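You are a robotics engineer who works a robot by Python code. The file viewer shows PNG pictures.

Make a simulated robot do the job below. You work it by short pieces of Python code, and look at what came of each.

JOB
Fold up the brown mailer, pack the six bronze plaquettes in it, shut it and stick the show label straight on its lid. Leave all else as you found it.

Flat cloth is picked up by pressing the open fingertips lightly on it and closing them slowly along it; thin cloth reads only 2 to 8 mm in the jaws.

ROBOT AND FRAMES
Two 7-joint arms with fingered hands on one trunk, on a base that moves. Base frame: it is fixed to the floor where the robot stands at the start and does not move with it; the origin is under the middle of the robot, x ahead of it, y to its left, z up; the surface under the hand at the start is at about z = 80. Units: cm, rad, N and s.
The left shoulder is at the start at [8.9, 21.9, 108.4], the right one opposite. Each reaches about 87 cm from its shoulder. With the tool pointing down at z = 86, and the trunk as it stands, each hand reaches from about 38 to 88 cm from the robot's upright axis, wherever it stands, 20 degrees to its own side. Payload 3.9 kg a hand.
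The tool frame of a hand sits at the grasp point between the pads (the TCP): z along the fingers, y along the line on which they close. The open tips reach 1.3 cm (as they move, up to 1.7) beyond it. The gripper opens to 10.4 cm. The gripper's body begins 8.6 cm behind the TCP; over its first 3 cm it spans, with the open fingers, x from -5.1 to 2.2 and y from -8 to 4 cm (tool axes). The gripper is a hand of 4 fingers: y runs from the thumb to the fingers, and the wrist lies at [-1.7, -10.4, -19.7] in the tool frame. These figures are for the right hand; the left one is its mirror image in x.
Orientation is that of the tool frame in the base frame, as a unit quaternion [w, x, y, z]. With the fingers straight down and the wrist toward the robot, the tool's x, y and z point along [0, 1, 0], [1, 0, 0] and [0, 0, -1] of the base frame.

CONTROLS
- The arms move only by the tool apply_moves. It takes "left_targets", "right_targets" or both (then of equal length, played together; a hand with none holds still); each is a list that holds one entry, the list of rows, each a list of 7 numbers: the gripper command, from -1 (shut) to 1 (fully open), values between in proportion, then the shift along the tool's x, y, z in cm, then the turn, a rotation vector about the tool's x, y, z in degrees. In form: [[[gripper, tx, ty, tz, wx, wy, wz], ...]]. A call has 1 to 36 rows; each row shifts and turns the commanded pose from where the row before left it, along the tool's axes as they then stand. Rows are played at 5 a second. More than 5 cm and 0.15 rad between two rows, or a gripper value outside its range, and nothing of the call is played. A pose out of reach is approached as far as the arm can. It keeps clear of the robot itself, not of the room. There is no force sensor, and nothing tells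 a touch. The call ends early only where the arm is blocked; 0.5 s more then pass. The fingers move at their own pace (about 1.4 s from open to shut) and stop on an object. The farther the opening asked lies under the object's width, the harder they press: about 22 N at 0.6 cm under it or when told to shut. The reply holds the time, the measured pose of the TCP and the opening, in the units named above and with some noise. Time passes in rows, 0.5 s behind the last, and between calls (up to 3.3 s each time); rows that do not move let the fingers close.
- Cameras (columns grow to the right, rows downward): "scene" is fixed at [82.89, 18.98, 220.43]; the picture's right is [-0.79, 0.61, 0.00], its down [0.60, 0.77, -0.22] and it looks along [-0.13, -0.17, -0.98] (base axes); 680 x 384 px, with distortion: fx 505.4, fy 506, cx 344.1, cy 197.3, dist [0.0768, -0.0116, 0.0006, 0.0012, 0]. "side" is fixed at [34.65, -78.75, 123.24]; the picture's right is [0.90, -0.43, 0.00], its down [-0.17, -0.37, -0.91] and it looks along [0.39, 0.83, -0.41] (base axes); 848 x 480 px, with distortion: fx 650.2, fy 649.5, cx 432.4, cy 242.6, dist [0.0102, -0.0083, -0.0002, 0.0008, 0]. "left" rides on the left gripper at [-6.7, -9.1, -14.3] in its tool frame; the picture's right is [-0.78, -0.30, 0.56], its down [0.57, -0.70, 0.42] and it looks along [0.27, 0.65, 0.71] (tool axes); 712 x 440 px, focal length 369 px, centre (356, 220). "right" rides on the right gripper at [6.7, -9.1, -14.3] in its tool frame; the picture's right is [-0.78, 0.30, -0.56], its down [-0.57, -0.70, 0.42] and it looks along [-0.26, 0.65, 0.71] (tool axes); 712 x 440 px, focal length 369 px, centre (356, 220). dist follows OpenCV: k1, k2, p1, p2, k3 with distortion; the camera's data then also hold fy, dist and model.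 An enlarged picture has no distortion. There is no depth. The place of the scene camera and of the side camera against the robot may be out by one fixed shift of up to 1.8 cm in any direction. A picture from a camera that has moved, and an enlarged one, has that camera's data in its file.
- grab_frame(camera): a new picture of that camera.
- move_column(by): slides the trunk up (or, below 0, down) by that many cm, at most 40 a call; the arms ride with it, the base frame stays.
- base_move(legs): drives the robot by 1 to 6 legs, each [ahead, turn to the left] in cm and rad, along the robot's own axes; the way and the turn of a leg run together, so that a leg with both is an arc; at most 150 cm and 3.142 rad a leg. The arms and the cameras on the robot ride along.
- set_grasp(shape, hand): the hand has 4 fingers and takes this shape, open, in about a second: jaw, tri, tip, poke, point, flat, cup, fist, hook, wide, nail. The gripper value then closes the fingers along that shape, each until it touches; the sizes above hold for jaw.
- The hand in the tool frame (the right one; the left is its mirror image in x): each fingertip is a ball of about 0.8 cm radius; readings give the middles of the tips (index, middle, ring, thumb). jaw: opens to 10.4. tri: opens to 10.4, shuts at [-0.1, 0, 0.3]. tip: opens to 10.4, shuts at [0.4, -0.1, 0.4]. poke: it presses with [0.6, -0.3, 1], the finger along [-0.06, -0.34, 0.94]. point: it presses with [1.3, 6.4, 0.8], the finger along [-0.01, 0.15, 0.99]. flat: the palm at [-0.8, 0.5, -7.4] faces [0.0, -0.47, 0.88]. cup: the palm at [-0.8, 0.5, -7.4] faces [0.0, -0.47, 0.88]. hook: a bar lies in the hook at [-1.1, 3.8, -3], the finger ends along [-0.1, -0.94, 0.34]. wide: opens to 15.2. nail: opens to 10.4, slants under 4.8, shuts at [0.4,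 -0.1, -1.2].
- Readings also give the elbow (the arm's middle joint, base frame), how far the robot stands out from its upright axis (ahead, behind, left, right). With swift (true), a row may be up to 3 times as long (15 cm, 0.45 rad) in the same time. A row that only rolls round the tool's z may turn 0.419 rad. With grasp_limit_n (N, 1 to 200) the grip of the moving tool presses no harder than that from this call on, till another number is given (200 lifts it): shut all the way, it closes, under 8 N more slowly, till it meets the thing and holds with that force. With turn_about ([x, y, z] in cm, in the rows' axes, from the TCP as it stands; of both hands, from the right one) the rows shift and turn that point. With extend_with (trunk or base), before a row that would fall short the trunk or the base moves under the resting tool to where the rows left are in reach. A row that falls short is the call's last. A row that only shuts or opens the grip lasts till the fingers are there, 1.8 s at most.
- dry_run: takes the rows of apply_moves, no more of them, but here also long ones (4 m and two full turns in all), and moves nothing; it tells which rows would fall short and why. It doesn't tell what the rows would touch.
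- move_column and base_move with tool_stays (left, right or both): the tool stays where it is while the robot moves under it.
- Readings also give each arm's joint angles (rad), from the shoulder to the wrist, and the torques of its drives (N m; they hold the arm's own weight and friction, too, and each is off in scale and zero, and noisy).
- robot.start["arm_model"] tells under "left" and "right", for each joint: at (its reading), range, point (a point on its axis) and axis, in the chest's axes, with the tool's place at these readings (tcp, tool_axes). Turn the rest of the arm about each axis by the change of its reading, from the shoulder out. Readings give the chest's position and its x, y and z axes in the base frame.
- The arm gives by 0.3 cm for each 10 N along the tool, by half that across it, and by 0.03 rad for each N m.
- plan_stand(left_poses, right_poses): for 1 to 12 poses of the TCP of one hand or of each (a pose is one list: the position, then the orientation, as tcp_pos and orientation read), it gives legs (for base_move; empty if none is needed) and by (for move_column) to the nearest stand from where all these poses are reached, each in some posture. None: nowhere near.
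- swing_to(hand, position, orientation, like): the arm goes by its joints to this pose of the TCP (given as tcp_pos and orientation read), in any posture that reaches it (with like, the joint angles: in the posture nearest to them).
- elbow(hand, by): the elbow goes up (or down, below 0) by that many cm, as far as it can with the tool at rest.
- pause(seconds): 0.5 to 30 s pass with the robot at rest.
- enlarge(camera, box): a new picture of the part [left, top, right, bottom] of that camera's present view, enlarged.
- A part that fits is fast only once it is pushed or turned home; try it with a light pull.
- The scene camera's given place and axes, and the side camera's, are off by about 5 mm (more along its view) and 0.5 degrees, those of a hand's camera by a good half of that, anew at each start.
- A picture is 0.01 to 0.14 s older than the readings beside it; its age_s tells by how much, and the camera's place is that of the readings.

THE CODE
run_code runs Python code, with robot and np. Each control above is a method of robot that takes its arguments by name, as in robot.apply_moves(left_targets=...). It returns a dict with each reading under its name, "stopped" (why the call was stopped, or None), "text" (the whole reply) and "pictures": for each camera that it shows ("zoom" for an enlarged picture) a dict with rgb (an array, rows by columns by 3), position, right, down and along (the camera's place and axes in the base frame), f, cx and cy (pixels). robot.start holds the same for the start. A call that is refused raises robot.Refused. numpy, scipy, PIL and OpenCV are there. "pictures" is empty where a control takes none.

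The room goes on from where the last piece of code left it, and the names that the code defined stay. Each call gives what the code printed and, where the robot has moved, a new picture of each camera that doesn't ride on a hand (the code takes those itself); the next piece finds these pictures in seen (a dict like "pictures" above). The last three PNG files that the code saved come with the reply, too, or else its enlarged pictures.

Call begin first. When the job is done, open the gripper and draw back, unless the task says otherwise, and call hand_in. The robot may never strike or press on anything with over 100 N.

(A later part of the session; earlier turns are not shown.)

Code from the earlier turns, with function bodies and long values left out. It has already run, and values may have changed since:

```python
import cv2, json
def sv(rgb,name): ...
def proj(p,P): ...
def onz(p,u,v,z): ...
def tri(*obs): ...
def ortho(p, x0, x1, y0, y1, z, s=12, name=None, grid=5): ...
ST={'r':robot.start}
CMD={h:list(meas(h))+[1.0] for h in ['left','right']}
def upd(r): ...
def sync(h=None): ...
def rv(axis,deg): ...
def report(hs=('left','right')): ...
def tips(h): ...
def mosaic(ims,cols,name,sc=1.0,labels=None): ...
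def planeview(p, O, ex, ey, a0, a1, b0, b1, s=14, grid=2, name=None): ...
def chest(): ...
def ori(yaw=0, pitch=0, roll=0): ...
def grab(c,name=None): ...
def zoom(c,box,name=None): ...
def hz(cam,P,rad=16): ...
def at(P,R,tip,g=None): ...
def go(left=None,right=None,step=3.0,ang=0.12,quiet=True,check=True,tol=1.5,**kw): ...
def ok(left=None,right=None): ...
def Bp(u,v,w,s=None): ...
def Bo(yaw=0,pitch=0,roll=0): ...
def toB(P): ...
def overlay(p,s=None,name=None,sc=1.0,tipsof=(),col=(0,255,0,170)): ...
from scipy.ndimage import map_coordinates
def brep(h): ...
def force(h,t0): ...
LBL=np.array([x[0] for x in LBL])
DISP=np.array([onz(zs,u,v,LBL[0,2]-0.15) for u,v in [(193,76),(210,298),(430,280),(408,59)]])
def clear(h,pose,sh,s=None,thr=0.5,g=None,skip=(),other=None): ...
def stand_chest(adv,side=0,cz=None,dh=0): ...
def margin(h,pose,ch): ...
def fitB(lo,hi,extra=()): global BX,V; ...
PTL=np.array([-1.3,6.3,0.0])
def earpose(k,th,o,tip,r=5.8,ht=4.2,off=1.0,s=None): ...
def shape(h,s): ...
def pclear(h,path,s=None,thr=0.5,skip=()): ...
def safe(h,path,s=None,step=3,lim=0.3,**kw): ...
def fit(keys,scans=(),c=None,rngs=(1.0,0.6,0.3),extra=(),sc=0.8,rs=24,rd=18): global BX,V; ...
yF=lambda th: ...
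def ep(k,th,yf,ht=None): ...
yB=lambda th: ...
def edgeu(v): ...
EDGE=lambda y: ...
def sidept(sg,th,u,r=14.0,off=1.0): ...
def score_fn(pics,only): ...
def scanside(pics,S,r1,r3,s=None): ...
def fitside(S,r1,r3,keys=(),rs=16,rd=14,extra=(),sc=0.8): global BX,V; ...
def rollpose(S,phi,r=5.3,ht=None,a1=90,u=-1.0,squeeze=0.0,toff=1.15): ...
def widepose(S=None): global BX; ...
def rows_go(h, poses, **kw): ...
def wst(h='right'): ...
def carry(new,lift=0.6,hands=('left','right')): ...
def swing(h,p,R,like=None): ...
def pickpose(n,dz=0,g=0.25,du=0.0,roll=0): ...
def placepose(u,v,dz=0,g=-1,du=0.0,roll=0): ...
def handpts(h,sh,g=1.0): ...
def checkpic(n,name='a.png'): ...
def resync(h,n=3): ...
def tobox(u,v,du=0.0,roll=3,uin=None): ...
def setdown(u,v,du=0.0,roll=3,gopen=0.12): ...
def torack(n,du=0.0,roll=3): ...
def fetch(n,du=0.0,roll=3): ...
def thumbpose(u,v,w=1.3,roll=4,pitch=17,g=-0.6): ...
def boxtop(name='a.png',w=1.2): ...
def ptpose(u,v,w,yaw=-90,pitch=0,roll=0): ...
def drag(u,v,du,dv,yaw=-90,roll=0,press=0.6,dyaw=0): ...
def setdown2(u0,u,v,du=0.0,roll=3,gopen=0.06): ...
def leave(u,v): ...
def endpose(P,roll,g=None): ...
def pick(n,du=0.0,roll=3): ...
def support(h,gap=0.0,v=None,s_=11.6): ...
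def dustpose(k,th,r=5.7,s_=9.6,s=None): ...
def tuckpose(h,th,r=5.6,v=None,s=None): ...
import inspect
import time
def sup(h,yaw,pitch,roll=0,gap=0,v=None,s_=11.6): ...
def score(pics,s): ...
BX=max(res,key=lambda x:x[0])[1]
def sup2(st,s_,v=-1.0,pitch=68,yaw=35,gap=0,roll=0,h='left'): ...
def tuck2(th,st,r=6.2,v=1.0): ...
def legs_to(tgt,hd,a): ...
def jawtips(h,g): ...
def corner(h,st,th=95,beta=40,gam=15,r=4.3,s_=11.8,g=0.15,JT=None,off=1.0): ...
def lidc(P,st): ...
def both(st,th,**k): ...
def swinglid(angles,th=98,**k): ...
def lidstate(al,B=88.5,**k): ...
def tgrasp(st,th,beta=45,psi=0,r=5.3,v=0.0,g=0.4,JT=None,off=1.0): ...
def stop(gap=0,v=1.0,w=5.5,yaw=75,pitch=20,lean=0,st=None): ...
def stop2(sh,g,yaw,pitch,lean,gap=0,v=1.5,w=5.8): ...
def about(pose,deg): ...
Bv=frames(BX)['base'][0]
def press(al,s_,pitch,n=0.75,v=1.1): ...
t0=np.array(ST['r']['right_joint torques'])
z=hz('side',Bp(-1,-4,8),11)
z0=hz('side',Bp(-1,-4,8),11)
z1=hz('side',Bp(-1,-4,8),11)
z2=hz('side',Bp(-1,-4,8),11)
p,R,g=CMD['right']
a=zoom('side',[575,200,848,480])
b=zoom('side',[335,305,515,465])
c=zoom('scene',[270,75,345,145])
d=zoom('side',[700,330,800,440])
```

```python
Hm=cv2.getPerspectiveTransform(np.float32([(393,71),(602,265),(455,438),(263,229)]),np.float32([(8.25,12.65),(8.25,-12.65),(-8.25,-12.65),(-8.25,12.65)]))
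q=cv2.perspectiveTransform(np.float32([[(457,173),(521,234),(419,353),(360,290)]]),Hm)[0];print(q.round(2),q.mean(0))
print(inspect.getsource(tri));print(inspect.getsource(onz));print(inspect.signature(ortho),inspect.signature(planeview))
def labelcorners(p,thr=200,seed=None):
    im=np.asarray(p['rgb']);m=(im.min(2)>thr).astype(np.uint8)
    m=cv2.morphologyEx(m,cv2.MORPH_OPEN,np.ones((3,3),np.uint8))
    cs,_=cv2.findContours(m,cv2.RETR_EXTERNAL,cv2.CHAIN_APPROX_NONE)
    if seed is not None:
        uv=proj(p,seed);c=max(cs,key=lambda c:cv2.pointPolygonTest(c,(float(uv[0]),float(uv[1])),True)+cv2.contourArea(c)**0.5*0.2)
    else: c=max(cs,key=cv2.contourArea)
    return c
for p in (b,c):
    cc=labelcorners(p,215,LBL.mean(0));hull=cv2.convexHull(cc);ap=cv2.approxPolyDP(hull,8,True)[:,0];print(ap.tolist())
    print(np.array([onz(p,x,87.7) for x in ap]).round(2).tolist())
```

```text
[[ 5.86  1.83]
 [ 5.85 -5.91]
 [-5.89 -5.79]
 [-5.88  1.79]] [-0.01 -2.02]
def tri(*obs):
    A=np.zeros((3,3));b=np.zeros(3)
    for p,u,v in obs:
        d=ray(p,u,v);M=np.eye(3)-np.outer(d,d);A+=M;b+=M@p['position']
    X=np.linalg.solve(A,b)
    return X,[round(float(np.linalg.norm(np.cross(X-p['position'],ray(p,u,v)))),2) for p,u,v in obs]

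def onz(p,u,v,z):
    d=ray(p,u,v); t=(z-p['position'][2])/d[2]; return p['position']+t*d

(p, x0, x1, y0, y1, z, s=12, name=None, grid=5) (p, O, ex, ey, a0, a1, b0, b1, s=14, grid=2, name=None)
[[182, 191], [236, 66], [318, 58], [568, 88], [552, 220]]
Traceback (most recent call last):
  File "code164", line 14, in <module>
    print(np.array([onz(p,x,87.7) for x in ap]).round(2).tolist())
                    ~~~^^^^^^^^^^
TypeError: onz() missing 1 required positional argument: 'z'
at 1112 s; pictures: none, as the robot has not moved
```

```python
print(cv2.perspectiveTransform(np.float32([[(347,318),(362,335)]]),Hm)[0])
d=zoom('side',[680,300,830,470])
d0=zoom('side',[700,330,800,440])
s_=22
M=np.array([[0,-s_,20*s_],[-s_,0,16*s_],[0,0,1]],float)@Hm
im=cv2.warpPerspective(np.asarray(d0['rgb']),M,(40*s_,30*s_),flags=cv2.INTER_CUBIC)
im=im.copy();cv2.line(im,(20*s_,0),(20*s_,30*s_),(255,0,0),1);cv2.line(im,(0,16*s_),(40*s_,16*s_),(255,0,0),1)
sv(im,'a.png')
e=zoom('side',[635,250,745,375]);sv(e['rgb'],'b.png')
f=zoom('scene',[175,95,225,195]);sv(f['rgb'],'c.png')
```

```text
[[-8.12  1.07]
 [-8.16 -0.95]]
at 1116 s; pictures: a.png, b.png, c.png
```

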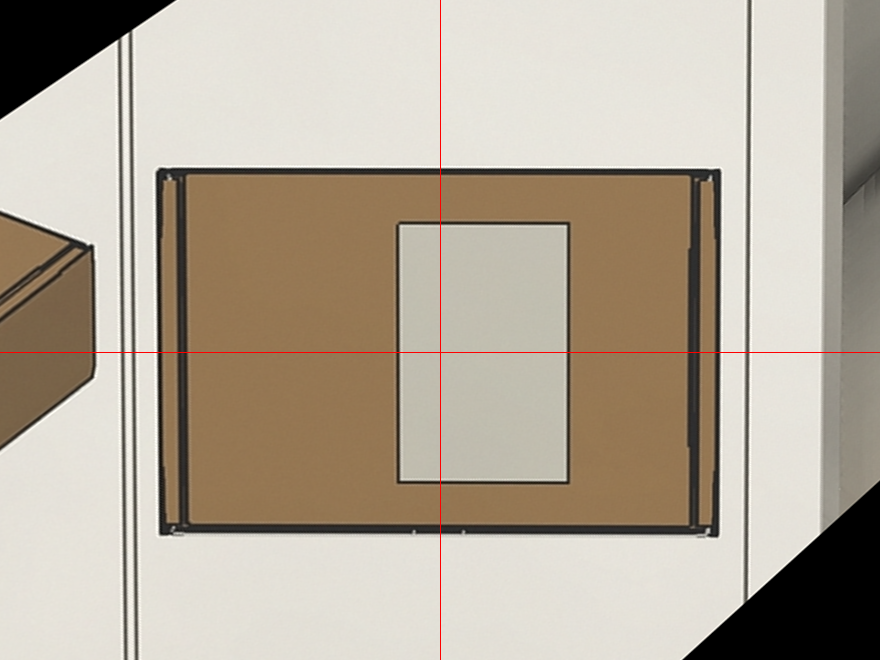

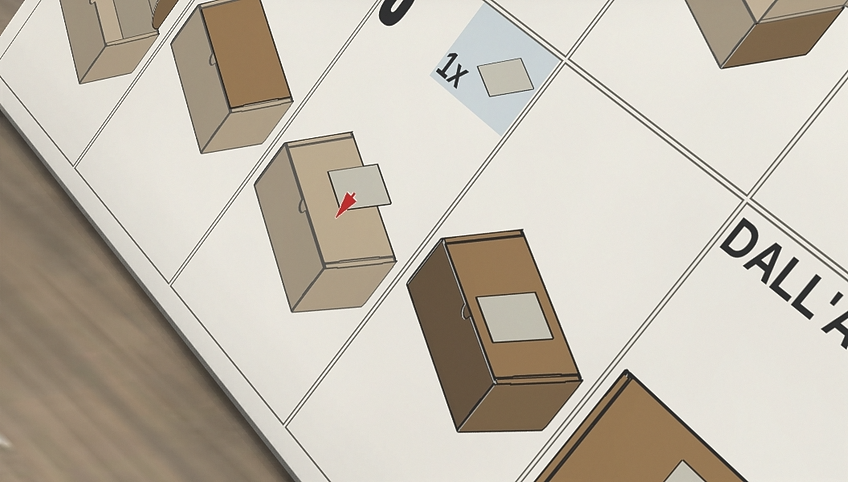

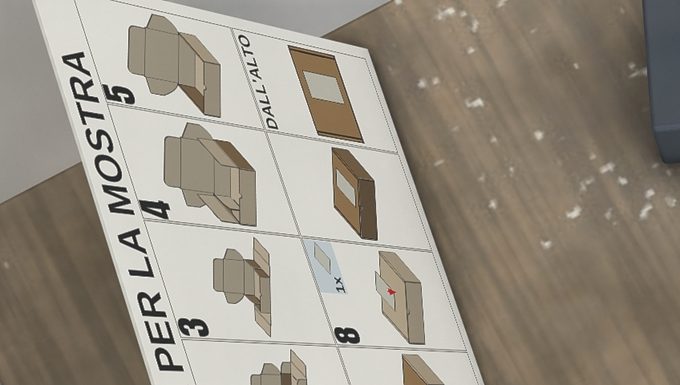

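```python
def quad(p,C,rng=0.5,n=15,bright=True):
    """refine the four edges of a bright quad near 3D corners C; returns image corners"""
    im=np.asarray(p['rgb']).astype(np.float32).min(2);im=cv2.GaussianBlur(im,(0,0),0.8);uv=proj(p,np.array(C));cen=uv.mean(0);lines=[]
    k=p['f']/np.linalg.norm(np.mean(C,0)-p['position'])
    for i in range(4):
        a,b=uv[i],uv[(i+1)%4];t=(b-a)/np.linalg.norm(b-a);nn=np.array([-t[1],t[0]]);nn*=np.sign((a-cen)@nn);pts=[]
        for s in np.linspace(0.08,0.92,n):
            q=a+(b-a)*s;o=np.arange(-rng*k,rng*k,0.25);Q=q+o[:,None]*nn
            pr=map_coordinates(im,[Q[:,1],Q[:,0]],order=1,mode='nearest');g=-np.gradient(pr)*(pr>0.5*(pr.max()+pr.min())-40)
            j=g.argmax()
            if g[j]>2 and pr[max(j-12,0)]>170: pts.append(Q[j])
        if len(pts)<4: lines.append(None);continue
        vx,vy,x0,y0=cv2.fitLine(np.float32(pts),cv2.DIST_HUBER,0.5,0.01,0.01).ravel();lines.append((np.array([x0,y0]),np.array([vx,vy]),np.array(pts)))
    out=[]
    for i in range(4):
        l1,l2=lines[i-1],lines[i]
        if l1 is None or l2 is None: out.append(None);continue
        s=np.linalg.solve(np.stack([l1[1],-l2[1]],1),l2[0]-l1[0]);out.append(l1[0]+s[0]*l1[1])
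    return out,lines
pa=hz('scene',LBL.mean(0),10);pb=hz('side',LBL.mean(0),9)
qa,_=quad(pa,LBL);qb,_=quad(pb,LBL)
L3=[tri((pa,*x),(pb,*y)) for x,y in zip(qa,qb)]
for X,e in L3: print(X.round(2),e)
L3=np.array([x[0] for x in L3]);print([np.linalg.norm(L3[i]-L3[(i+1)%4]).round(2) for i in range(4)])
ax=(L3[0]+L3[1]-L3[2]-L3[3]);ax/=np.linalg.norm(ax);print(np.degrees(np.arctan2(ax[1],ax[0])),ax)
LE=(L3[2]+L3[3])/2;LH=np.degrees(np.arctan2(ax[1],ax[0]));axh=np.array([ax[0],ax[1],0])/np.hypot(ax[0],ax[1])
for h in ('left','right'):
    for roll in (0,180):
        R=ori(LH,90,0)@rv([0,0,1],roll);ps=at(LE+axh*1.0,R,[0,-0.05,0.3],-0.6)
        print(h,roll,R.round(2).tolist(),clear(h,ps,'jaw',thr=1.5))
```

```text
[ 59.53 -36.71  87.72] [0.02, 0.02]
[ 63.68 -30.2   87.71] [0.02, 0.02]
[ 53.92 -24.02  87.73] [0.0, 0.0]
[ 49.79 -30.53  87.72] [0.0, 0.0]
[np.float64(7.72), np.float64(11.54), np.float64(7.71), np.float64(11.53)]
-32.35808818749265 [ 0.84 -0.54 -0.  ]
left 0 [[0.54, 0.0, 0.84], [0.84, -0.0, -0.54], [0.0, 1.0, -0.0]] {'thTip-label': 1.0, 'idxTip-label': 1.1, 'midTip-label': 1.2, 'ringTip-label': 1.2, 'th-label': 1.3, 'thTip-disp2': 1.4, 'ring-label': 1.5, 'idx-label': 1.6, 'mid-label': 1.6, 'thTip-dispTop': 2.0, 'midTip-dispTop': 2.1, 'idxTip-dispTop': 2.1, 'idxTip-disp2': 2.1, 'midTip-disp2': 2.1, 'ringTip-dispTop': 2.4, 'ringTip-disp2': 2.4, 'th-disp2': 2.6}
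left 180 [[-0.54, -0.0, 0.84], [-0.84, 0.0, -0.54], [0.0, -1.0, -0.0]] {'idxTip-label': 1.0, 'midTip-label': 1.0, 'ringTip-label': 1.0, 'thTip-label': 1.1, 'idxTip-disp2': 1.3, 'midTip-disp2': 1.3, 'idx-label': 1.4, 'ring-label': 1.4, 'th-label': 1.5, 'mid-label': 1.5, 'ringTip-disp2': 1.7, 'idxTip-dispTop': 1.9, 'midTip-dispTop': 1.9, 'idx-disp2': 2.1, 'mid-disp2': 2.1, 'thTip-dispTop': 2.2, 'thTip-disp2': 2.2, 'ringTip-dispTop': 2.3, 'ring-disp2': 2.4, 'idx-dispTop': 2.8, 'mid-dispTop': 2.8, 'ringTip-disp3': 3.0}
right 0 [[0.54, 0.0, 0.84], [0.84, -0.0, -0.54], [0.0, 1.0, -0.0]] {'thTip-label': 1.0, 'idxTip-label': 1.1, 'midTip-label': 1.1, 'ringTip-label': 1.1, 'th-label': 1.3, 'thTip-disp2': 1.4, 'idx-label': 1.6, 'ring-label': 1.6, 'mid-label': 1.6, 'thTip-dispTop': 2.0, 'idxTip-dispTop': 2.1, 'midTip-dispTop': 2.1, 'idxTip-disp2': 2.1, 'midTip-disp2': 2.1, 'ringTip-dispTop': 2.4, 'ringTip-disp2': 2.4, 'th-disp2': 2.6, 'idx-dispTop': 3.0, 'idx-disp2': 3.0}
right 180 [[-0.54, -0.0, 0.84], [-0.84, 0.0, -0.54], [0.0, -1.0, -0.0]] {'idxTip-label': 1.0, 'midTip-label': 1.0, 'ringTip-label': 1.0, 'thTip-label': 1.1, 'idxTip-disp2': 1.3, 'midTip-disp2': 1.3, 'idx-label': 1.4, 'ring-label': 1.4, 'th-label': 1.5, 'mid-label': 1.5, 'ringTip-disp2': 1.7, 'idxTip-dispTop': 1.9, 'midTip-dispTop': 1.9, 'mid-disp2': 2.0, 'idx-disp2': 2.1, 'ringTip-dispTop': 2.2, 'thTip-dispTop': 2.2, 'thTip-disp2': 2.2, 'ring-disp2': 2.4, 'idx-dispTop': 2.8, 'mid-dispTop': 2.8}
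at 1119 s; pictures: 1601_zoom.png, 1602_zoom.png
```

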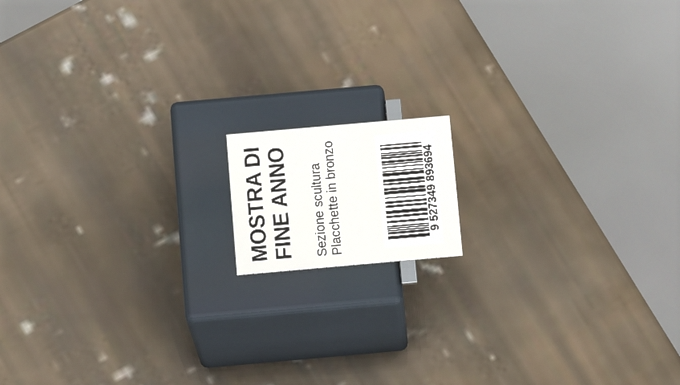

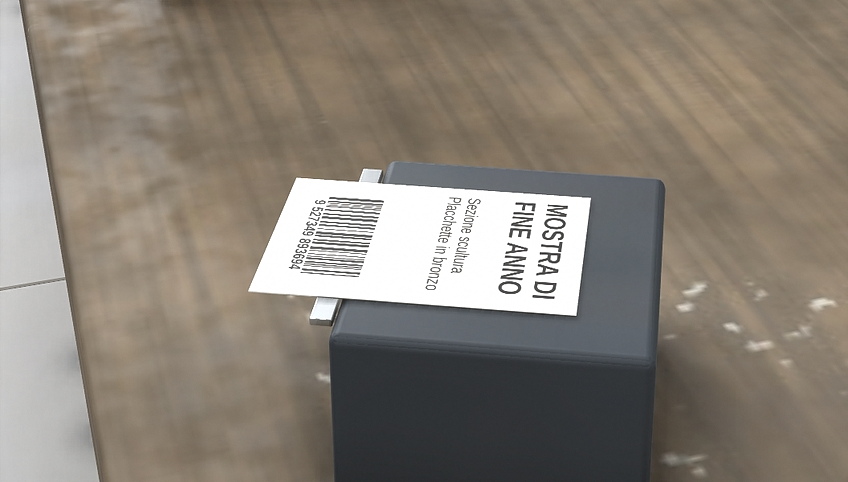

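```python
PIN=np.array([0,-0.05,0.3])
def mk_chest(x,y,hd,cz): return np.array([x,y,cz]),rv([0,0,1],hd)
t=time.time()
for h in ('right','left'):
  for roll in (0,180):
    R=ori(LH,90,0)@rv([0,0,1],roll);ps=at(LE+axh*1.0,R,PIN,-0.6)
    best=[]
    for hd in (-60,-45,-30,-10):
        for dist in (55,65):
            for lat in ((10,-10,-25) if h=='right' else (-10,10,25)):
                for cz in (100,112):
                    C=rv([0,0,1],hd);o=ps[0]-C@[dist,lat,0]
                    best.append((round(margin(h,ps,mk_chest(o[0],o[1],hd,cz)),2),hd,dist,lat,cz,o[:2].round(0).tolist()))
    print(h,roll,sorted(best,reverse=True)[:6],time.time()-t)
```

```text
right 0 [(np.float64(0.89), -30, 65, -25, 112, [9.0, 27.0]), (np.float64(0.88), -45, 65, -10, 112, [14.0, 25.0]), (np.float64(0.87), -60, 65, -25, 112, [42.0, 41.0]), (np.float64(0.87), -60, 65, -25, 100, [42.0, 41.0]), (np.float64(0.86), -60, 55, -25, 112, [47.0, 32.0]), (np.float64(0.85), -10, 65, -25, 100, [-7.0, 8.0])] 1.4011361598968506
right 180 [(np.float64(0.85), -45, 65, 10, 112, [-1.0, 11.0]), (np.float64(0.8), -60, 65, 10, 112, [11.0, 24.0]), (np.float64(0.7), -45, 65, 10, 100, [-1.0, 11.0]), (np.float64(0.69), -30, 65, 10, 112, [-9.0, -4.0]), (np.float64(0.64), -30, 65, 10, 100, [-9.0, -4.0]), (np.float64(0.63), -60, 65, 10, 100, [11.0, 24.0])] 4.028246641159058
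left 0 [(np.float64(0.88), -30, 65, 25, 112, [-16.0, -17.0]), (np.float64(0.8), -45, 65, 10, 100, [-1.0, 11.0]), (np.float64(0.77), -10, 65, 25, 100, [-16.0, -41.0]), (np.float64(0.74), -10, 55, -10, 100, [0.0, -8.0]), (np.float64(0.73), -60, 65, 25, 100, [-2.0, 16.0]), (np.float64(0.72), -10, 65, 25, 112, [-16.0, -41.0])] 5.481737852096558
left 180 [(np.float64(0.82), -10, 65, -10, 112, [-10.0, -7.0]), (np.float64(0.75), -30, 65, -10, 112, [1.0, 14.0]), (np.float64(0.7), -30, 65, -10, 100, [1.0, 14.0]), (np.float64(0.65), -10, 65, -10, 100, [-10.0, -7.0]), (np.float64(0.63), -45, 65, 10, 112, [-1.0, 11.0]), (np.float64(0.59), -60, 65, 25, 112, [-2.0, 16.0])] 7.268733024597168
at 1119 s; pictures: none, as the robot has not moved
```

```python
LT=8.22  # lid top, box frame
def laypose(gam,gap=0.0,g=None):
    R=Bo(0,90-gam);far=Bp(5.77,-2.0,LT+gap)
    return at(far-R[:,2]*10.54,R,PIN,g)
def presspose(u,v,gap=0,yaw=60,pitch=-5): return at(Bp(u,v,LT+0.85+gap),Bo(-yaw,pitch),PTL)
for adv,side in [(-6,0),(-10,0),(-14,0),(-10,8)]:
    for cz in (104,112,119):
        ch=stand_chest(adv,side,cz)
        print(adv,side,cz,[round(margin('right',laypose(gm),ch),2) for gm in (12,20)],[round(margin('left',presspose(u,v),ch),2) for u,v in [(4.5,-2),(-4.5,-2),(4.5,-5)]])
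for gm in (10,12,15,18,22): print(gm,clear('right',laypose(gm,g=-1),'jaw',thr=2.0))
print(clear('left',presspose(3.5,-2),'point',thr=2,other=('right',laypose(15,g=-1),'jaw')))
```

```text
-6 0 104 [np.float64(0.6), np.float64(0.49)] [np.float64(0.69), np.float64(0.42), np.float64(0.69)]
-6 0 112 [np.float64(0.8), np.float64(0.67)] [np.float64(0.78), np.float64(0.43), np.float64(0.79)]
-6 0 119 [np.float64(0.81), np.float64(0.87)] [np.float64(0.87), np.float64(0.49), np.float64(0.89)]
-10 0 104 [np.float64(0.71), np.float64(0.6)] [np.float64(0.68), np.float64(0.58), np.float64(0.7)]
-10 0 112 [np.float64(0.87), np.float64(0.78)] [np.float64(0.79), np.float64(0.59), np.float64(0.8)]
-10 0 119 [np.float64(0.8), np.float64(0.84)] [np.float64(0.89), np.float64(0.65), np.float64(0.9)]
-14 0 104 [np.float64(0.83), np.float64(0.72)] [np.float64(0.68), np.float64(0.69), np.float64(0.7)]
-14 0 112 [np.float64(0.83), np.float64(0.85)] [np.float64(0.79), np.float64(0.77), np.float64(0.81)]
-14 0 119 [np.float64(0.74), np.float64(0.8)] [np.float64(0.87), np.float64(0.82), np.float64(0.83)]
-10 8 104 [np.float64(0.6), np.float64(0.49)] [np.float64(0.72), np.float64(0.69), np.float64(0.73)]
-10 8 112 [np.float64(0.79), np.float64(0.67)] [np.float64(0.82), np.float64(0.69), np.float64(0.83)]
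-10 8 119 [np.float64(0.67), np.float64(0.86)] [np.float64(0.85), np.float64(0.75), np.float64(0.78)]
10 {'th-Lid': -0.4, 'th-F': -0.3, 'th-T': -0.3, 'thTip-Lid': 0.4}
12 {'th-F': -0.1, 'th-Lid': 0.1, 'th-T': 0.1, 'thTip-Lid': 0.8}
15 {'th-F': 0.5, 'th-Lid': 0.7, 'th-T': 0.8, 'thTip-Lid': 1.3}
18 {'th-F': 1.2, 'th-Lid': 1.4, 'th-T': 1.5, 'thTip-Lid': 1.8}
22 {}
{'idxTip-Lid': 0.1, 'idx-Lid': 1.1, 'th-OTHER': 2.8, 'thTip-OTHER': 3.1}
at 1119 s; pictures: none, as the robot has not moved
```

```python
upd(robot.base_move(legs=[[-10,0]]));sync()
STAND_LAY=list(ST['r']['robot x, y, heading']);print(STAND_LAY,toB(chest()[0]))
upd(robot.base_move(legs=[[0,float(np.radians(-45)-STAND_LAY[2])],[10,0]]));sync()
upd(robot.move_column(by=-6.5));sync()
print(ST['r']['robot x, y, heading'],chest()[0]);report()
RP=ori(LH+6,90,0);PK=at(LE+axh*1.0,RP,PIN,-0.55)
print(margin('right',PK,chest()),clear('right',PK,'jaw',thr=1.0))
pr=[(PK[0]-axh*10+[0,0,8],ori(LH,65,0),-0.55),(PK[0]-axh*7+[0,0,1],RP,-0.55),(PK[0]-axh*4,RP,-0.55)]
print(pclear('right',pr,thr=2),ok(right=pr+[PK]))
```

```text
[7.82, 37.7, -0.272] [-62.66   0.11  39.75]
[14.97, 30.33, -0.783] [ 14.87  30.27 113.62]
left tcp [73.73  5.93 99.66] err [0. 0. 0.] rot err [0. 0. 0.] w 10.32 q [ 0.62  1.2  -0.3   1.92  1.57 -1.22 -0.21]
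right tcp [ 39.78 -16.95  99.69] err [0. 0. 0.] rot err [0. 0. 0.] w 9.49 q [ 0.31  0.38 -0.22  2.44  0.33 -1.74  0.36]
0.36200907941759375 {'thTip-label': 1.1, 'idxTip-label': 1.3, 'midTip-label': 1.3, 'ringTip-label': 1.3, 'thTip-disp2': 1.4, 'th-label': 1.5, 'idx-label': 1.7, 'ring-label': 1.7, 'mid-label': 1.8, 'midTip-dispTop': 2.1, 'thTip-dispTop': 2.1, 'midTip-disp2': 2.1, 'ringTip-dispTop': 2.3, 'idxTip-dispTop': 2.3, 'ringTip-disp2': 2.3, 'idxTip-disp2': 2.3}
{'midTip-label': 2.7, 'ringTip-label': 2.8, 'idxTip-label': 2.8, 'thTip-label': 2.8} OK
at 1128 s; pictures: scene, side
```

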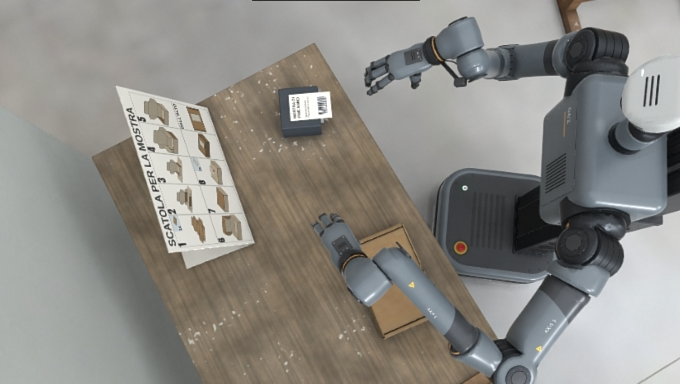

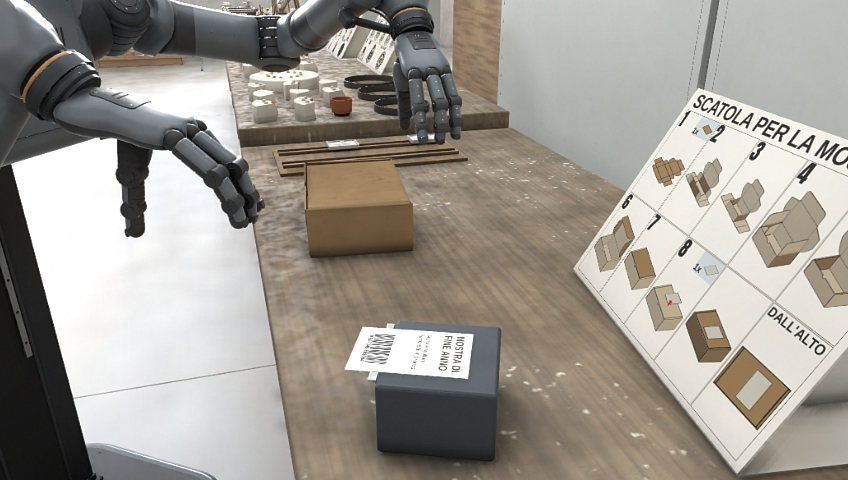

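```python
upd(robot.base_move(legs=[[4,0]]));sync()
print(margin('right',PK,chest()))
safe('right',pr,step=2.5)
go(right=[(None,None,-1.0)],grasp_limit_n=12);upd(robot.pause(seconds=0.7))
print(ST['r']['right_width'],ST['r']['right_fingertips']);print(tips('right').round(2))
z1=hz('side',LE-axh*1,7)
go(right=[(None,None,-0.6)]);upd(robot.pause(seconds=0.7))
print(ST['r']['right_width'],ST['r']['right_fingertips']);print(tips('right').round(2));report(['right'])
z2=hz('side',LE-axh*1,7);z3=hz('scene',LE,10)
mosaic([z1['rgb'],overlay(z2,None,tipsof=('right',)),overlay(z3,None,tipsof=('right',)),grab('right')['rgb']],2,'m.png')
```

```text
0.3540777028066551
0.02 [[0.68, 0.57, 0.37], [-1.08, 0.54, 0.23], [-3.0, 0.42, 0.04], [-0.08, -0.37, 0.19]]
[[ 49.44 -24.99  88.3 ]
 [ 48.53 -26.5   88.27]
 [ 47.5  -28.13  88.16]
 [ 48.94 -25.59  87.36]]
2.01 [[0.77, 1.9, 0.38], [-1.08, 1.75, 0.38], [-3.05, 1.8, -0.05], [-0.02, -1.86, 0.36]]
[[ 49.5  -24.91  89.63]
 [ 48.66 -26.57  89.48]
 [ 47.39 -28.13  89.53]
 [ 49.12 -25.61  85.87]]
right tcp [ 48.81 -25.43  87.73] err [-0.24  0.11 -0.05] rot err [-0.  -0.  -0.4] w 2.01 q [-0.08  0.21 -0.35  1.58  0.17  0.79  0.  ]
at 1140 s; pictures: scene, side, m.png
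```

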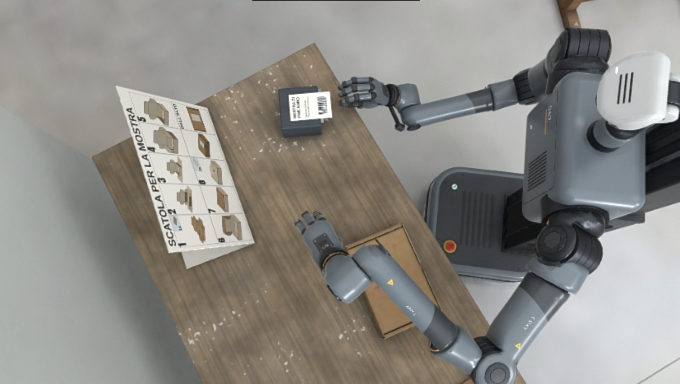

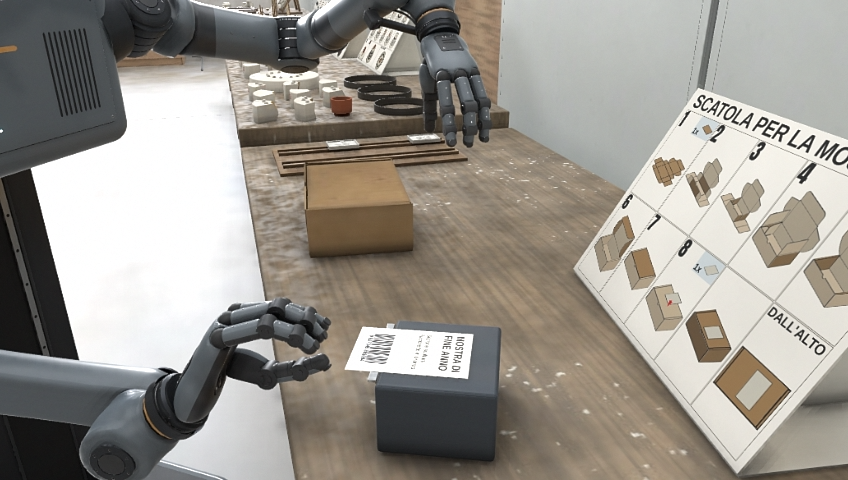

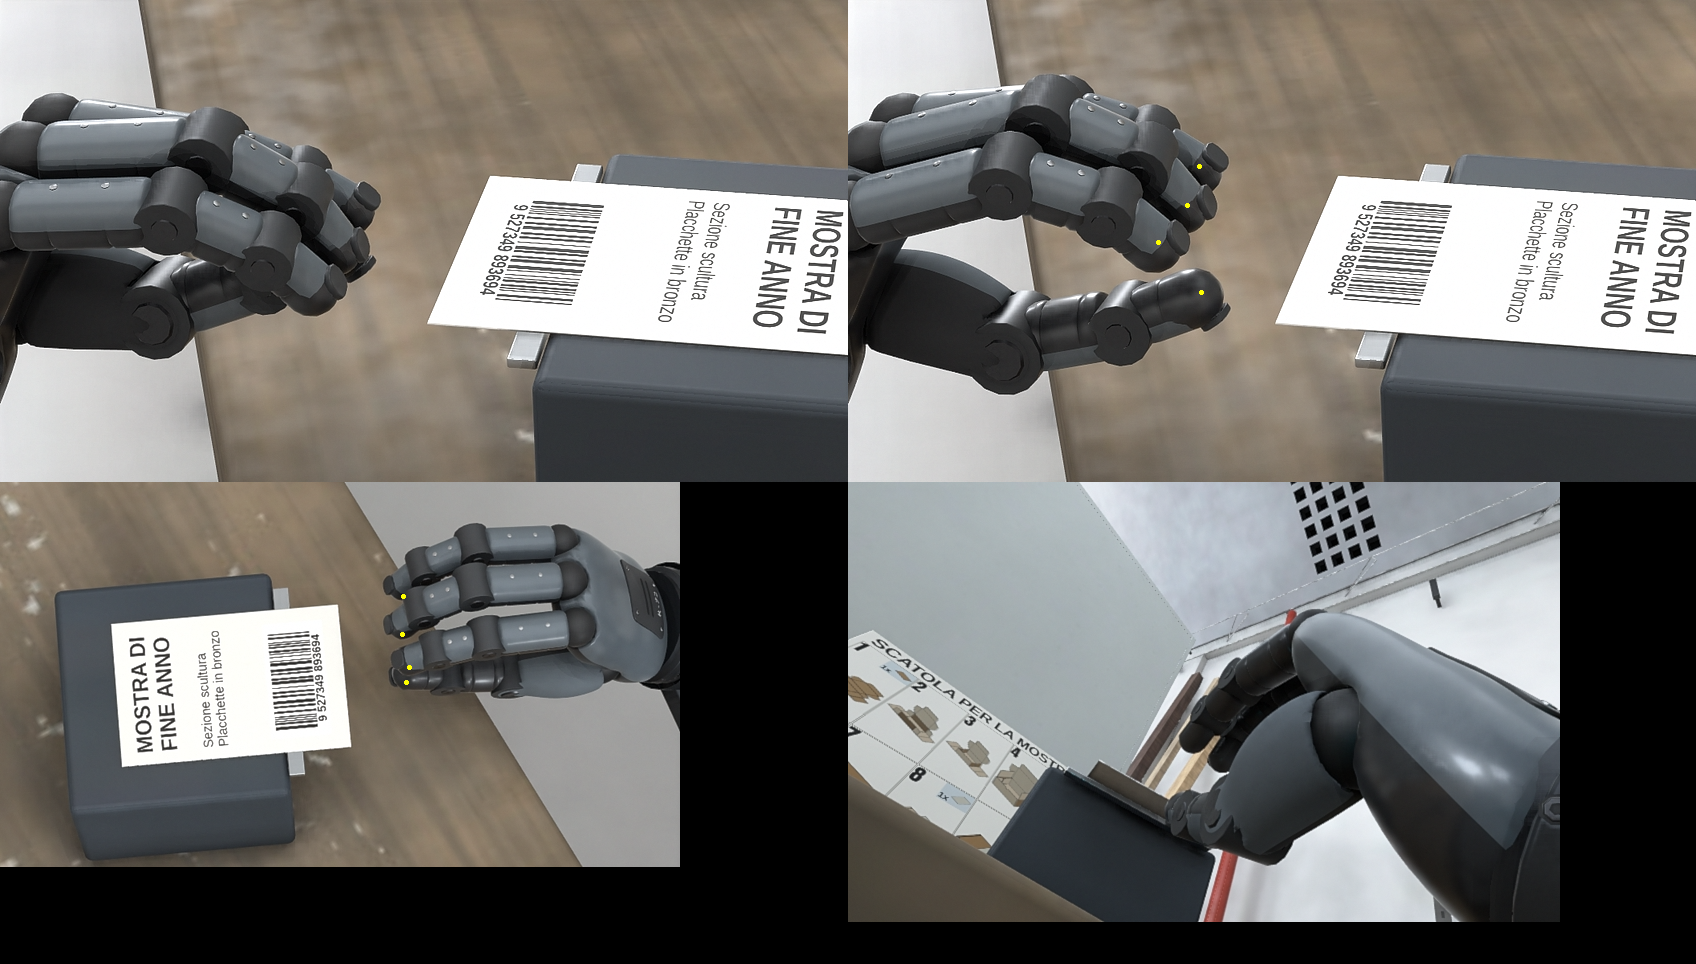

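```python
go(right=[(PK[0],RP,-0.6)],step=0.7)
def lab(P): 
    return ((np.atleast_2d(P)-LE)@np.stack([axh,np.cross([0,0,1],axh),[0,0,1]],1)).round(2)
print(lab(tips('right')).tolist());report(['right'])
z2=hz('side',LE+axh*1,6);z3=hz('scene',LE,10)
mosaic([overlay(z2,None,tipsof=('right',)),overlay(z3,None,tipsof=('right',)),grab('right')['rgb']],2,'m.png')
```

```text
[[0.69, 0.66, 1.92], [0.88, -1.18, 1.76], [0.65, -3.19, 1.81], [0.76, -0.13, -1.85]]
right tcp [ 52.11 -27.61  87.74] err [-0.32  0.07 -0.04] rot err [-0.  -0.1 -0.2] w 2.01 q [ 0.04  0.19 -0.34  1.45  0.2   0.79 -0.01]
at 1141 s; pictures: scene, side, m.png
```

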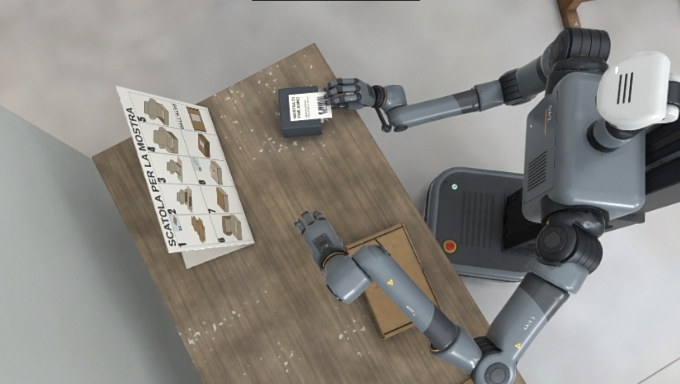

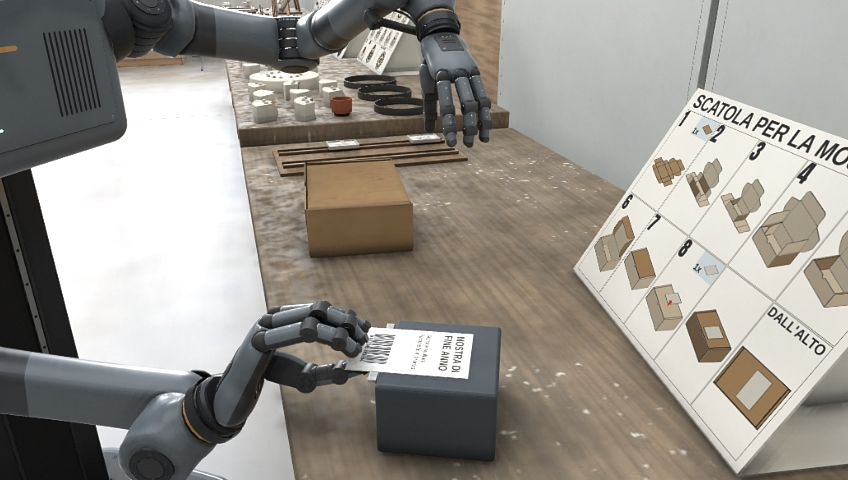

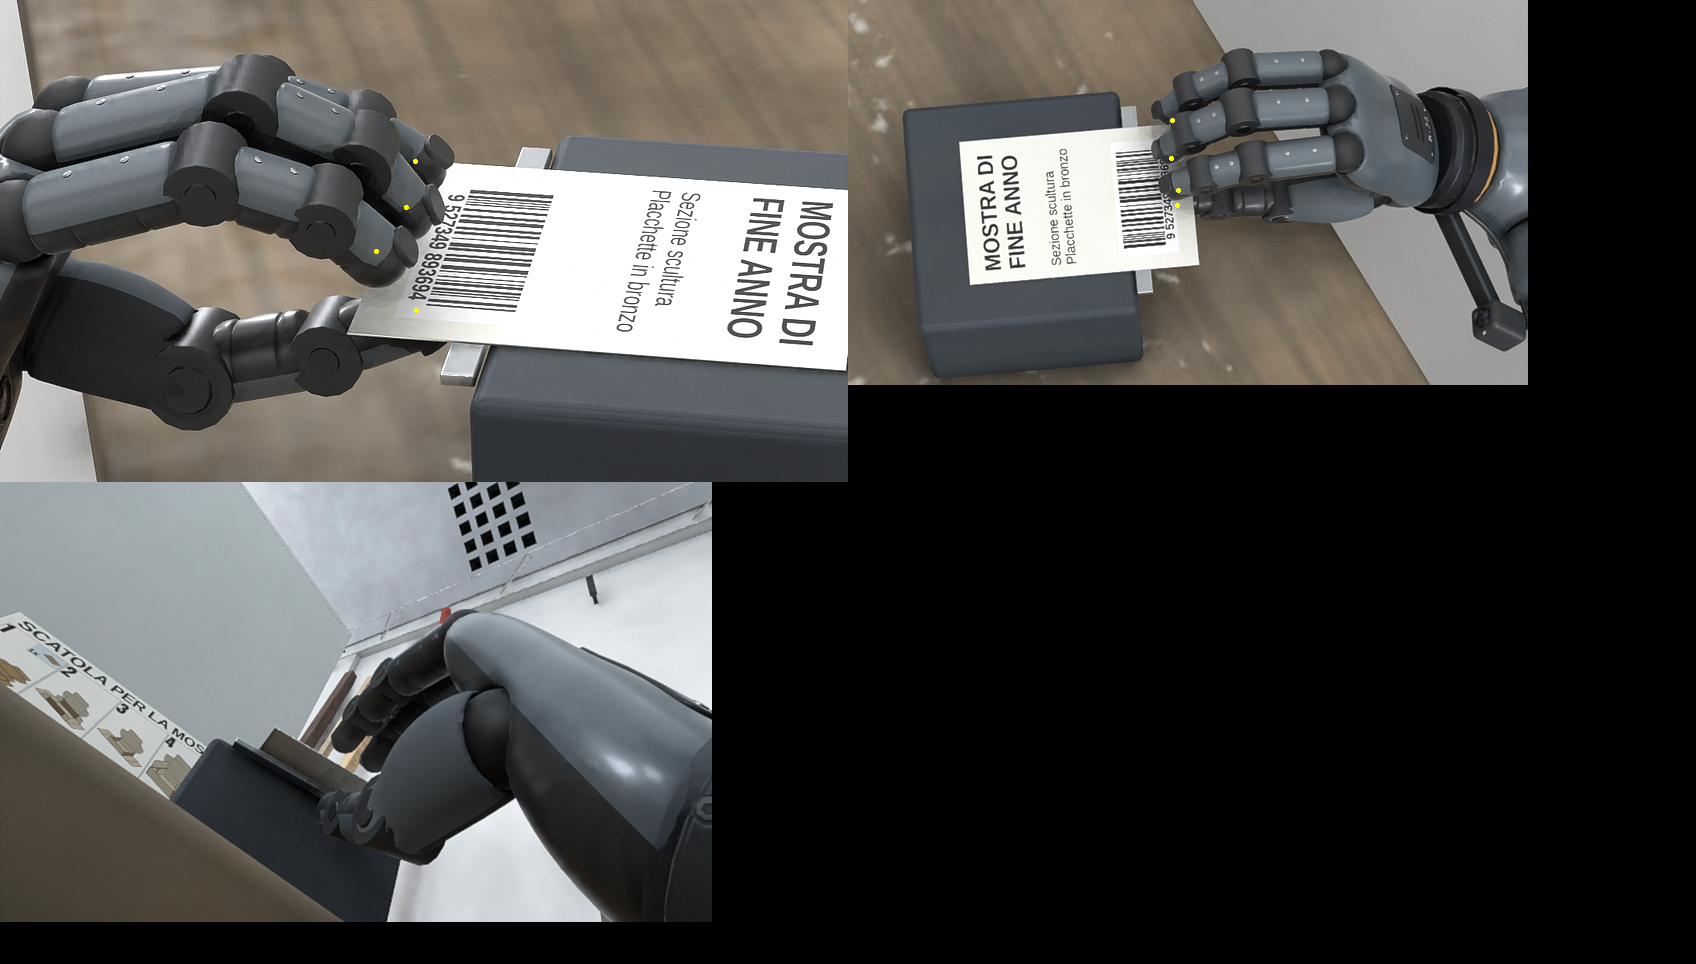

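```python
lft=np.cross([0,0,1],axh)
go(right=[(PK[0]+axh*0.3+lft*0.3,RP,-0.6)],step=0.3)
go(right=[(None,None,-1.0)],grasp_limit_n=7);upd(robot.pause(seconds=1.0))
print(ST['r']['right_width'],ST['r']['right_fingertips'],lab(tips('right')).tolist());report(['right'])
z2=hz('side',LE+axh*4,8);z3=hz('scene',LE+axh*4,10)
mosaic([z2['rgb'],z3['rgb'],grab('right')['rgb']],2,'m.png')
```

```text
0.0 [[0.67, 0.37, 0.35], [-1.08, 0.54, 0.24], [-2.98, 0.21, 0.06], [-0.01, -0.93, 0.17]] [[0.98, 0.94, 0.61], [1.05, -0.81, 0.79], [1.07, -2.72, 0.46], [0.88, 0.25, -0.69]]
right tcp [ 52.58 -27.45  87.97] err [-0.27  0.13  0.19] rot err [-0.1 -0.  -0.2] w 0.0 q [ 0.06  0.23 -0.38  1.46  0.28  0.79 -0.06]
at 1144 s; pictures: scene, side, m.png
```

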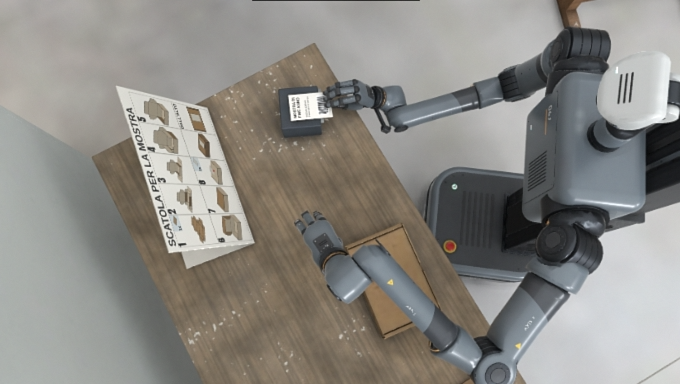

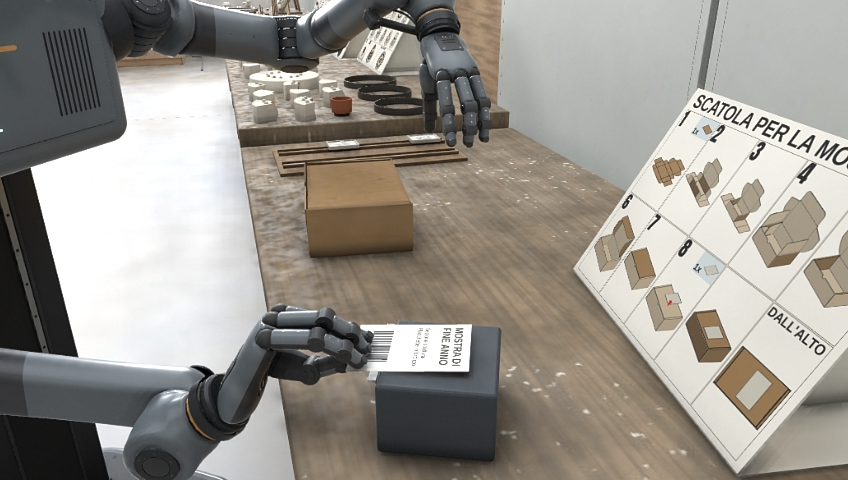

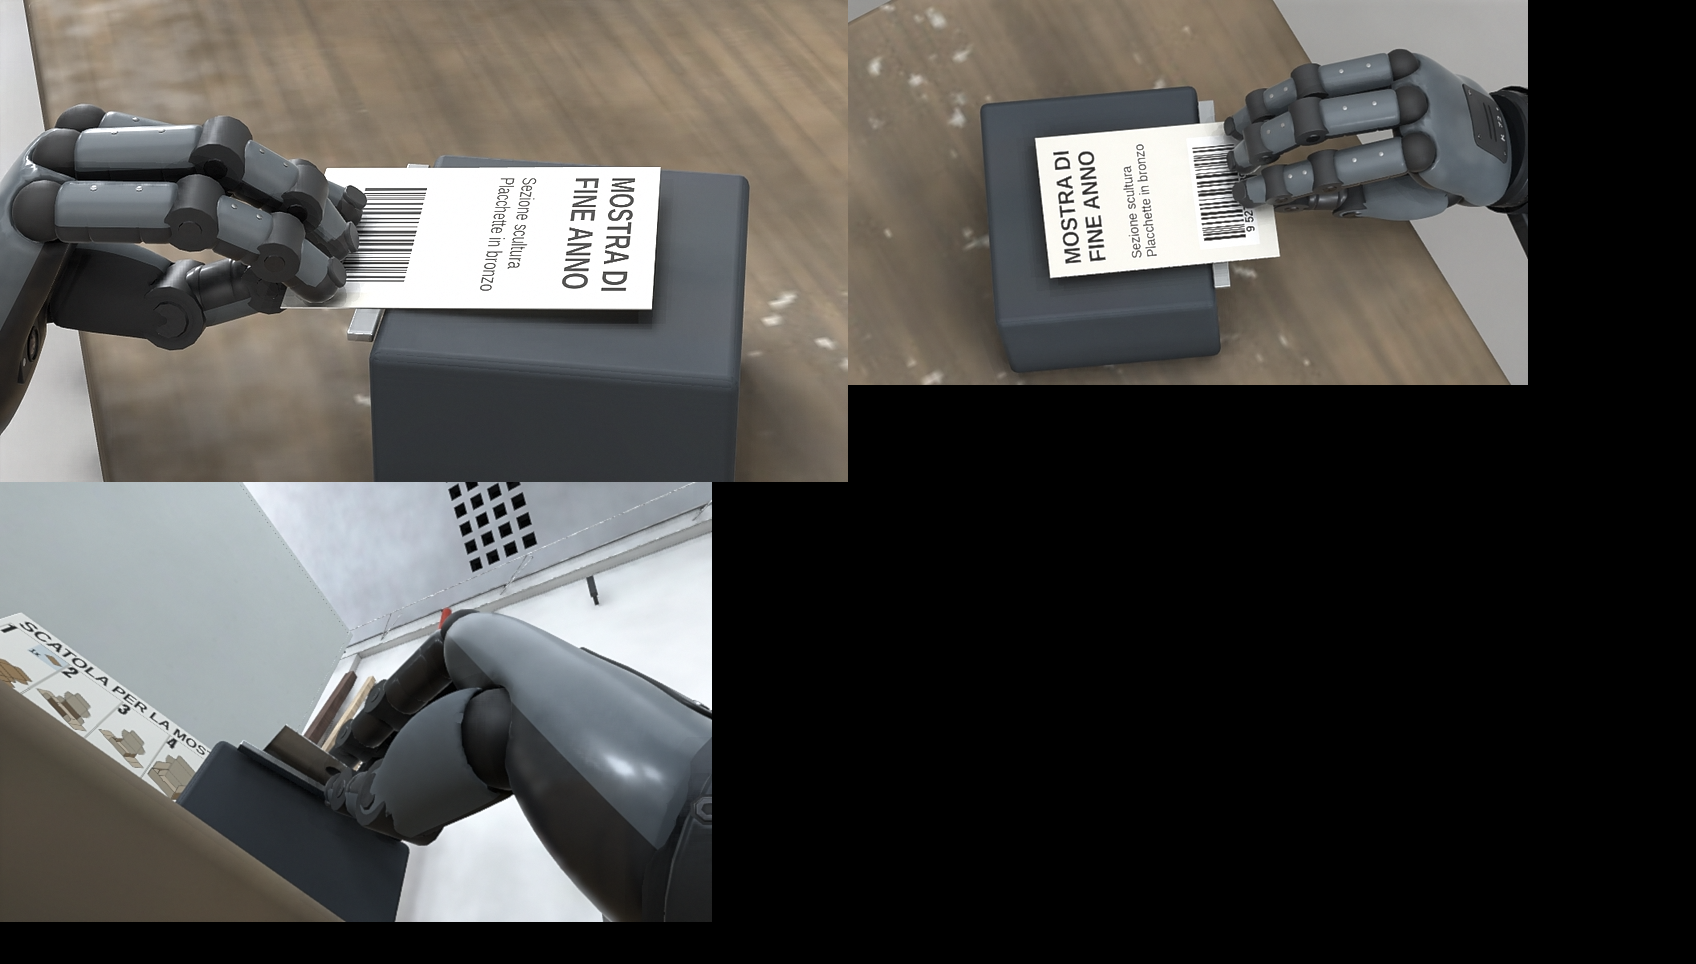

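```python
p,R,g=CMD['right']
go(right=[(p+[0,0,1.0],R,None),(p+[0,0,3.0]-axh*1.0,R,None)],step=0.4);upd(robot.pause(seconds=0.7))
print(ST['r']['right_width'],ST['r']['right_fingertips']);report(['right'])
c0=LE+axh*4+[0,0,3]
z2=hz('side',c0,8);z3=hz('scene',c0,10)
mosaic([z2['rgb'],z3['rgb'],grab('right')['rgb']],2,'m.png')
```

```text
0.0 [[0.67, 0.37, 0.35], [-1.11, 0.49, 0.34], [-3.02, 0.25, -0.03], [0.02, -0.85, 0.27]]
right tcp [ 51.75 -26.99  90.91] err [-0.25  0.06  0.13] rot err [-0.1 -0.1 -0.4] w 0.0 q [ 0.01  0.23 -0.36  1.59  0.27  0.7  -0.06]
at 1147 s; pictures: scene, side, m.png
```

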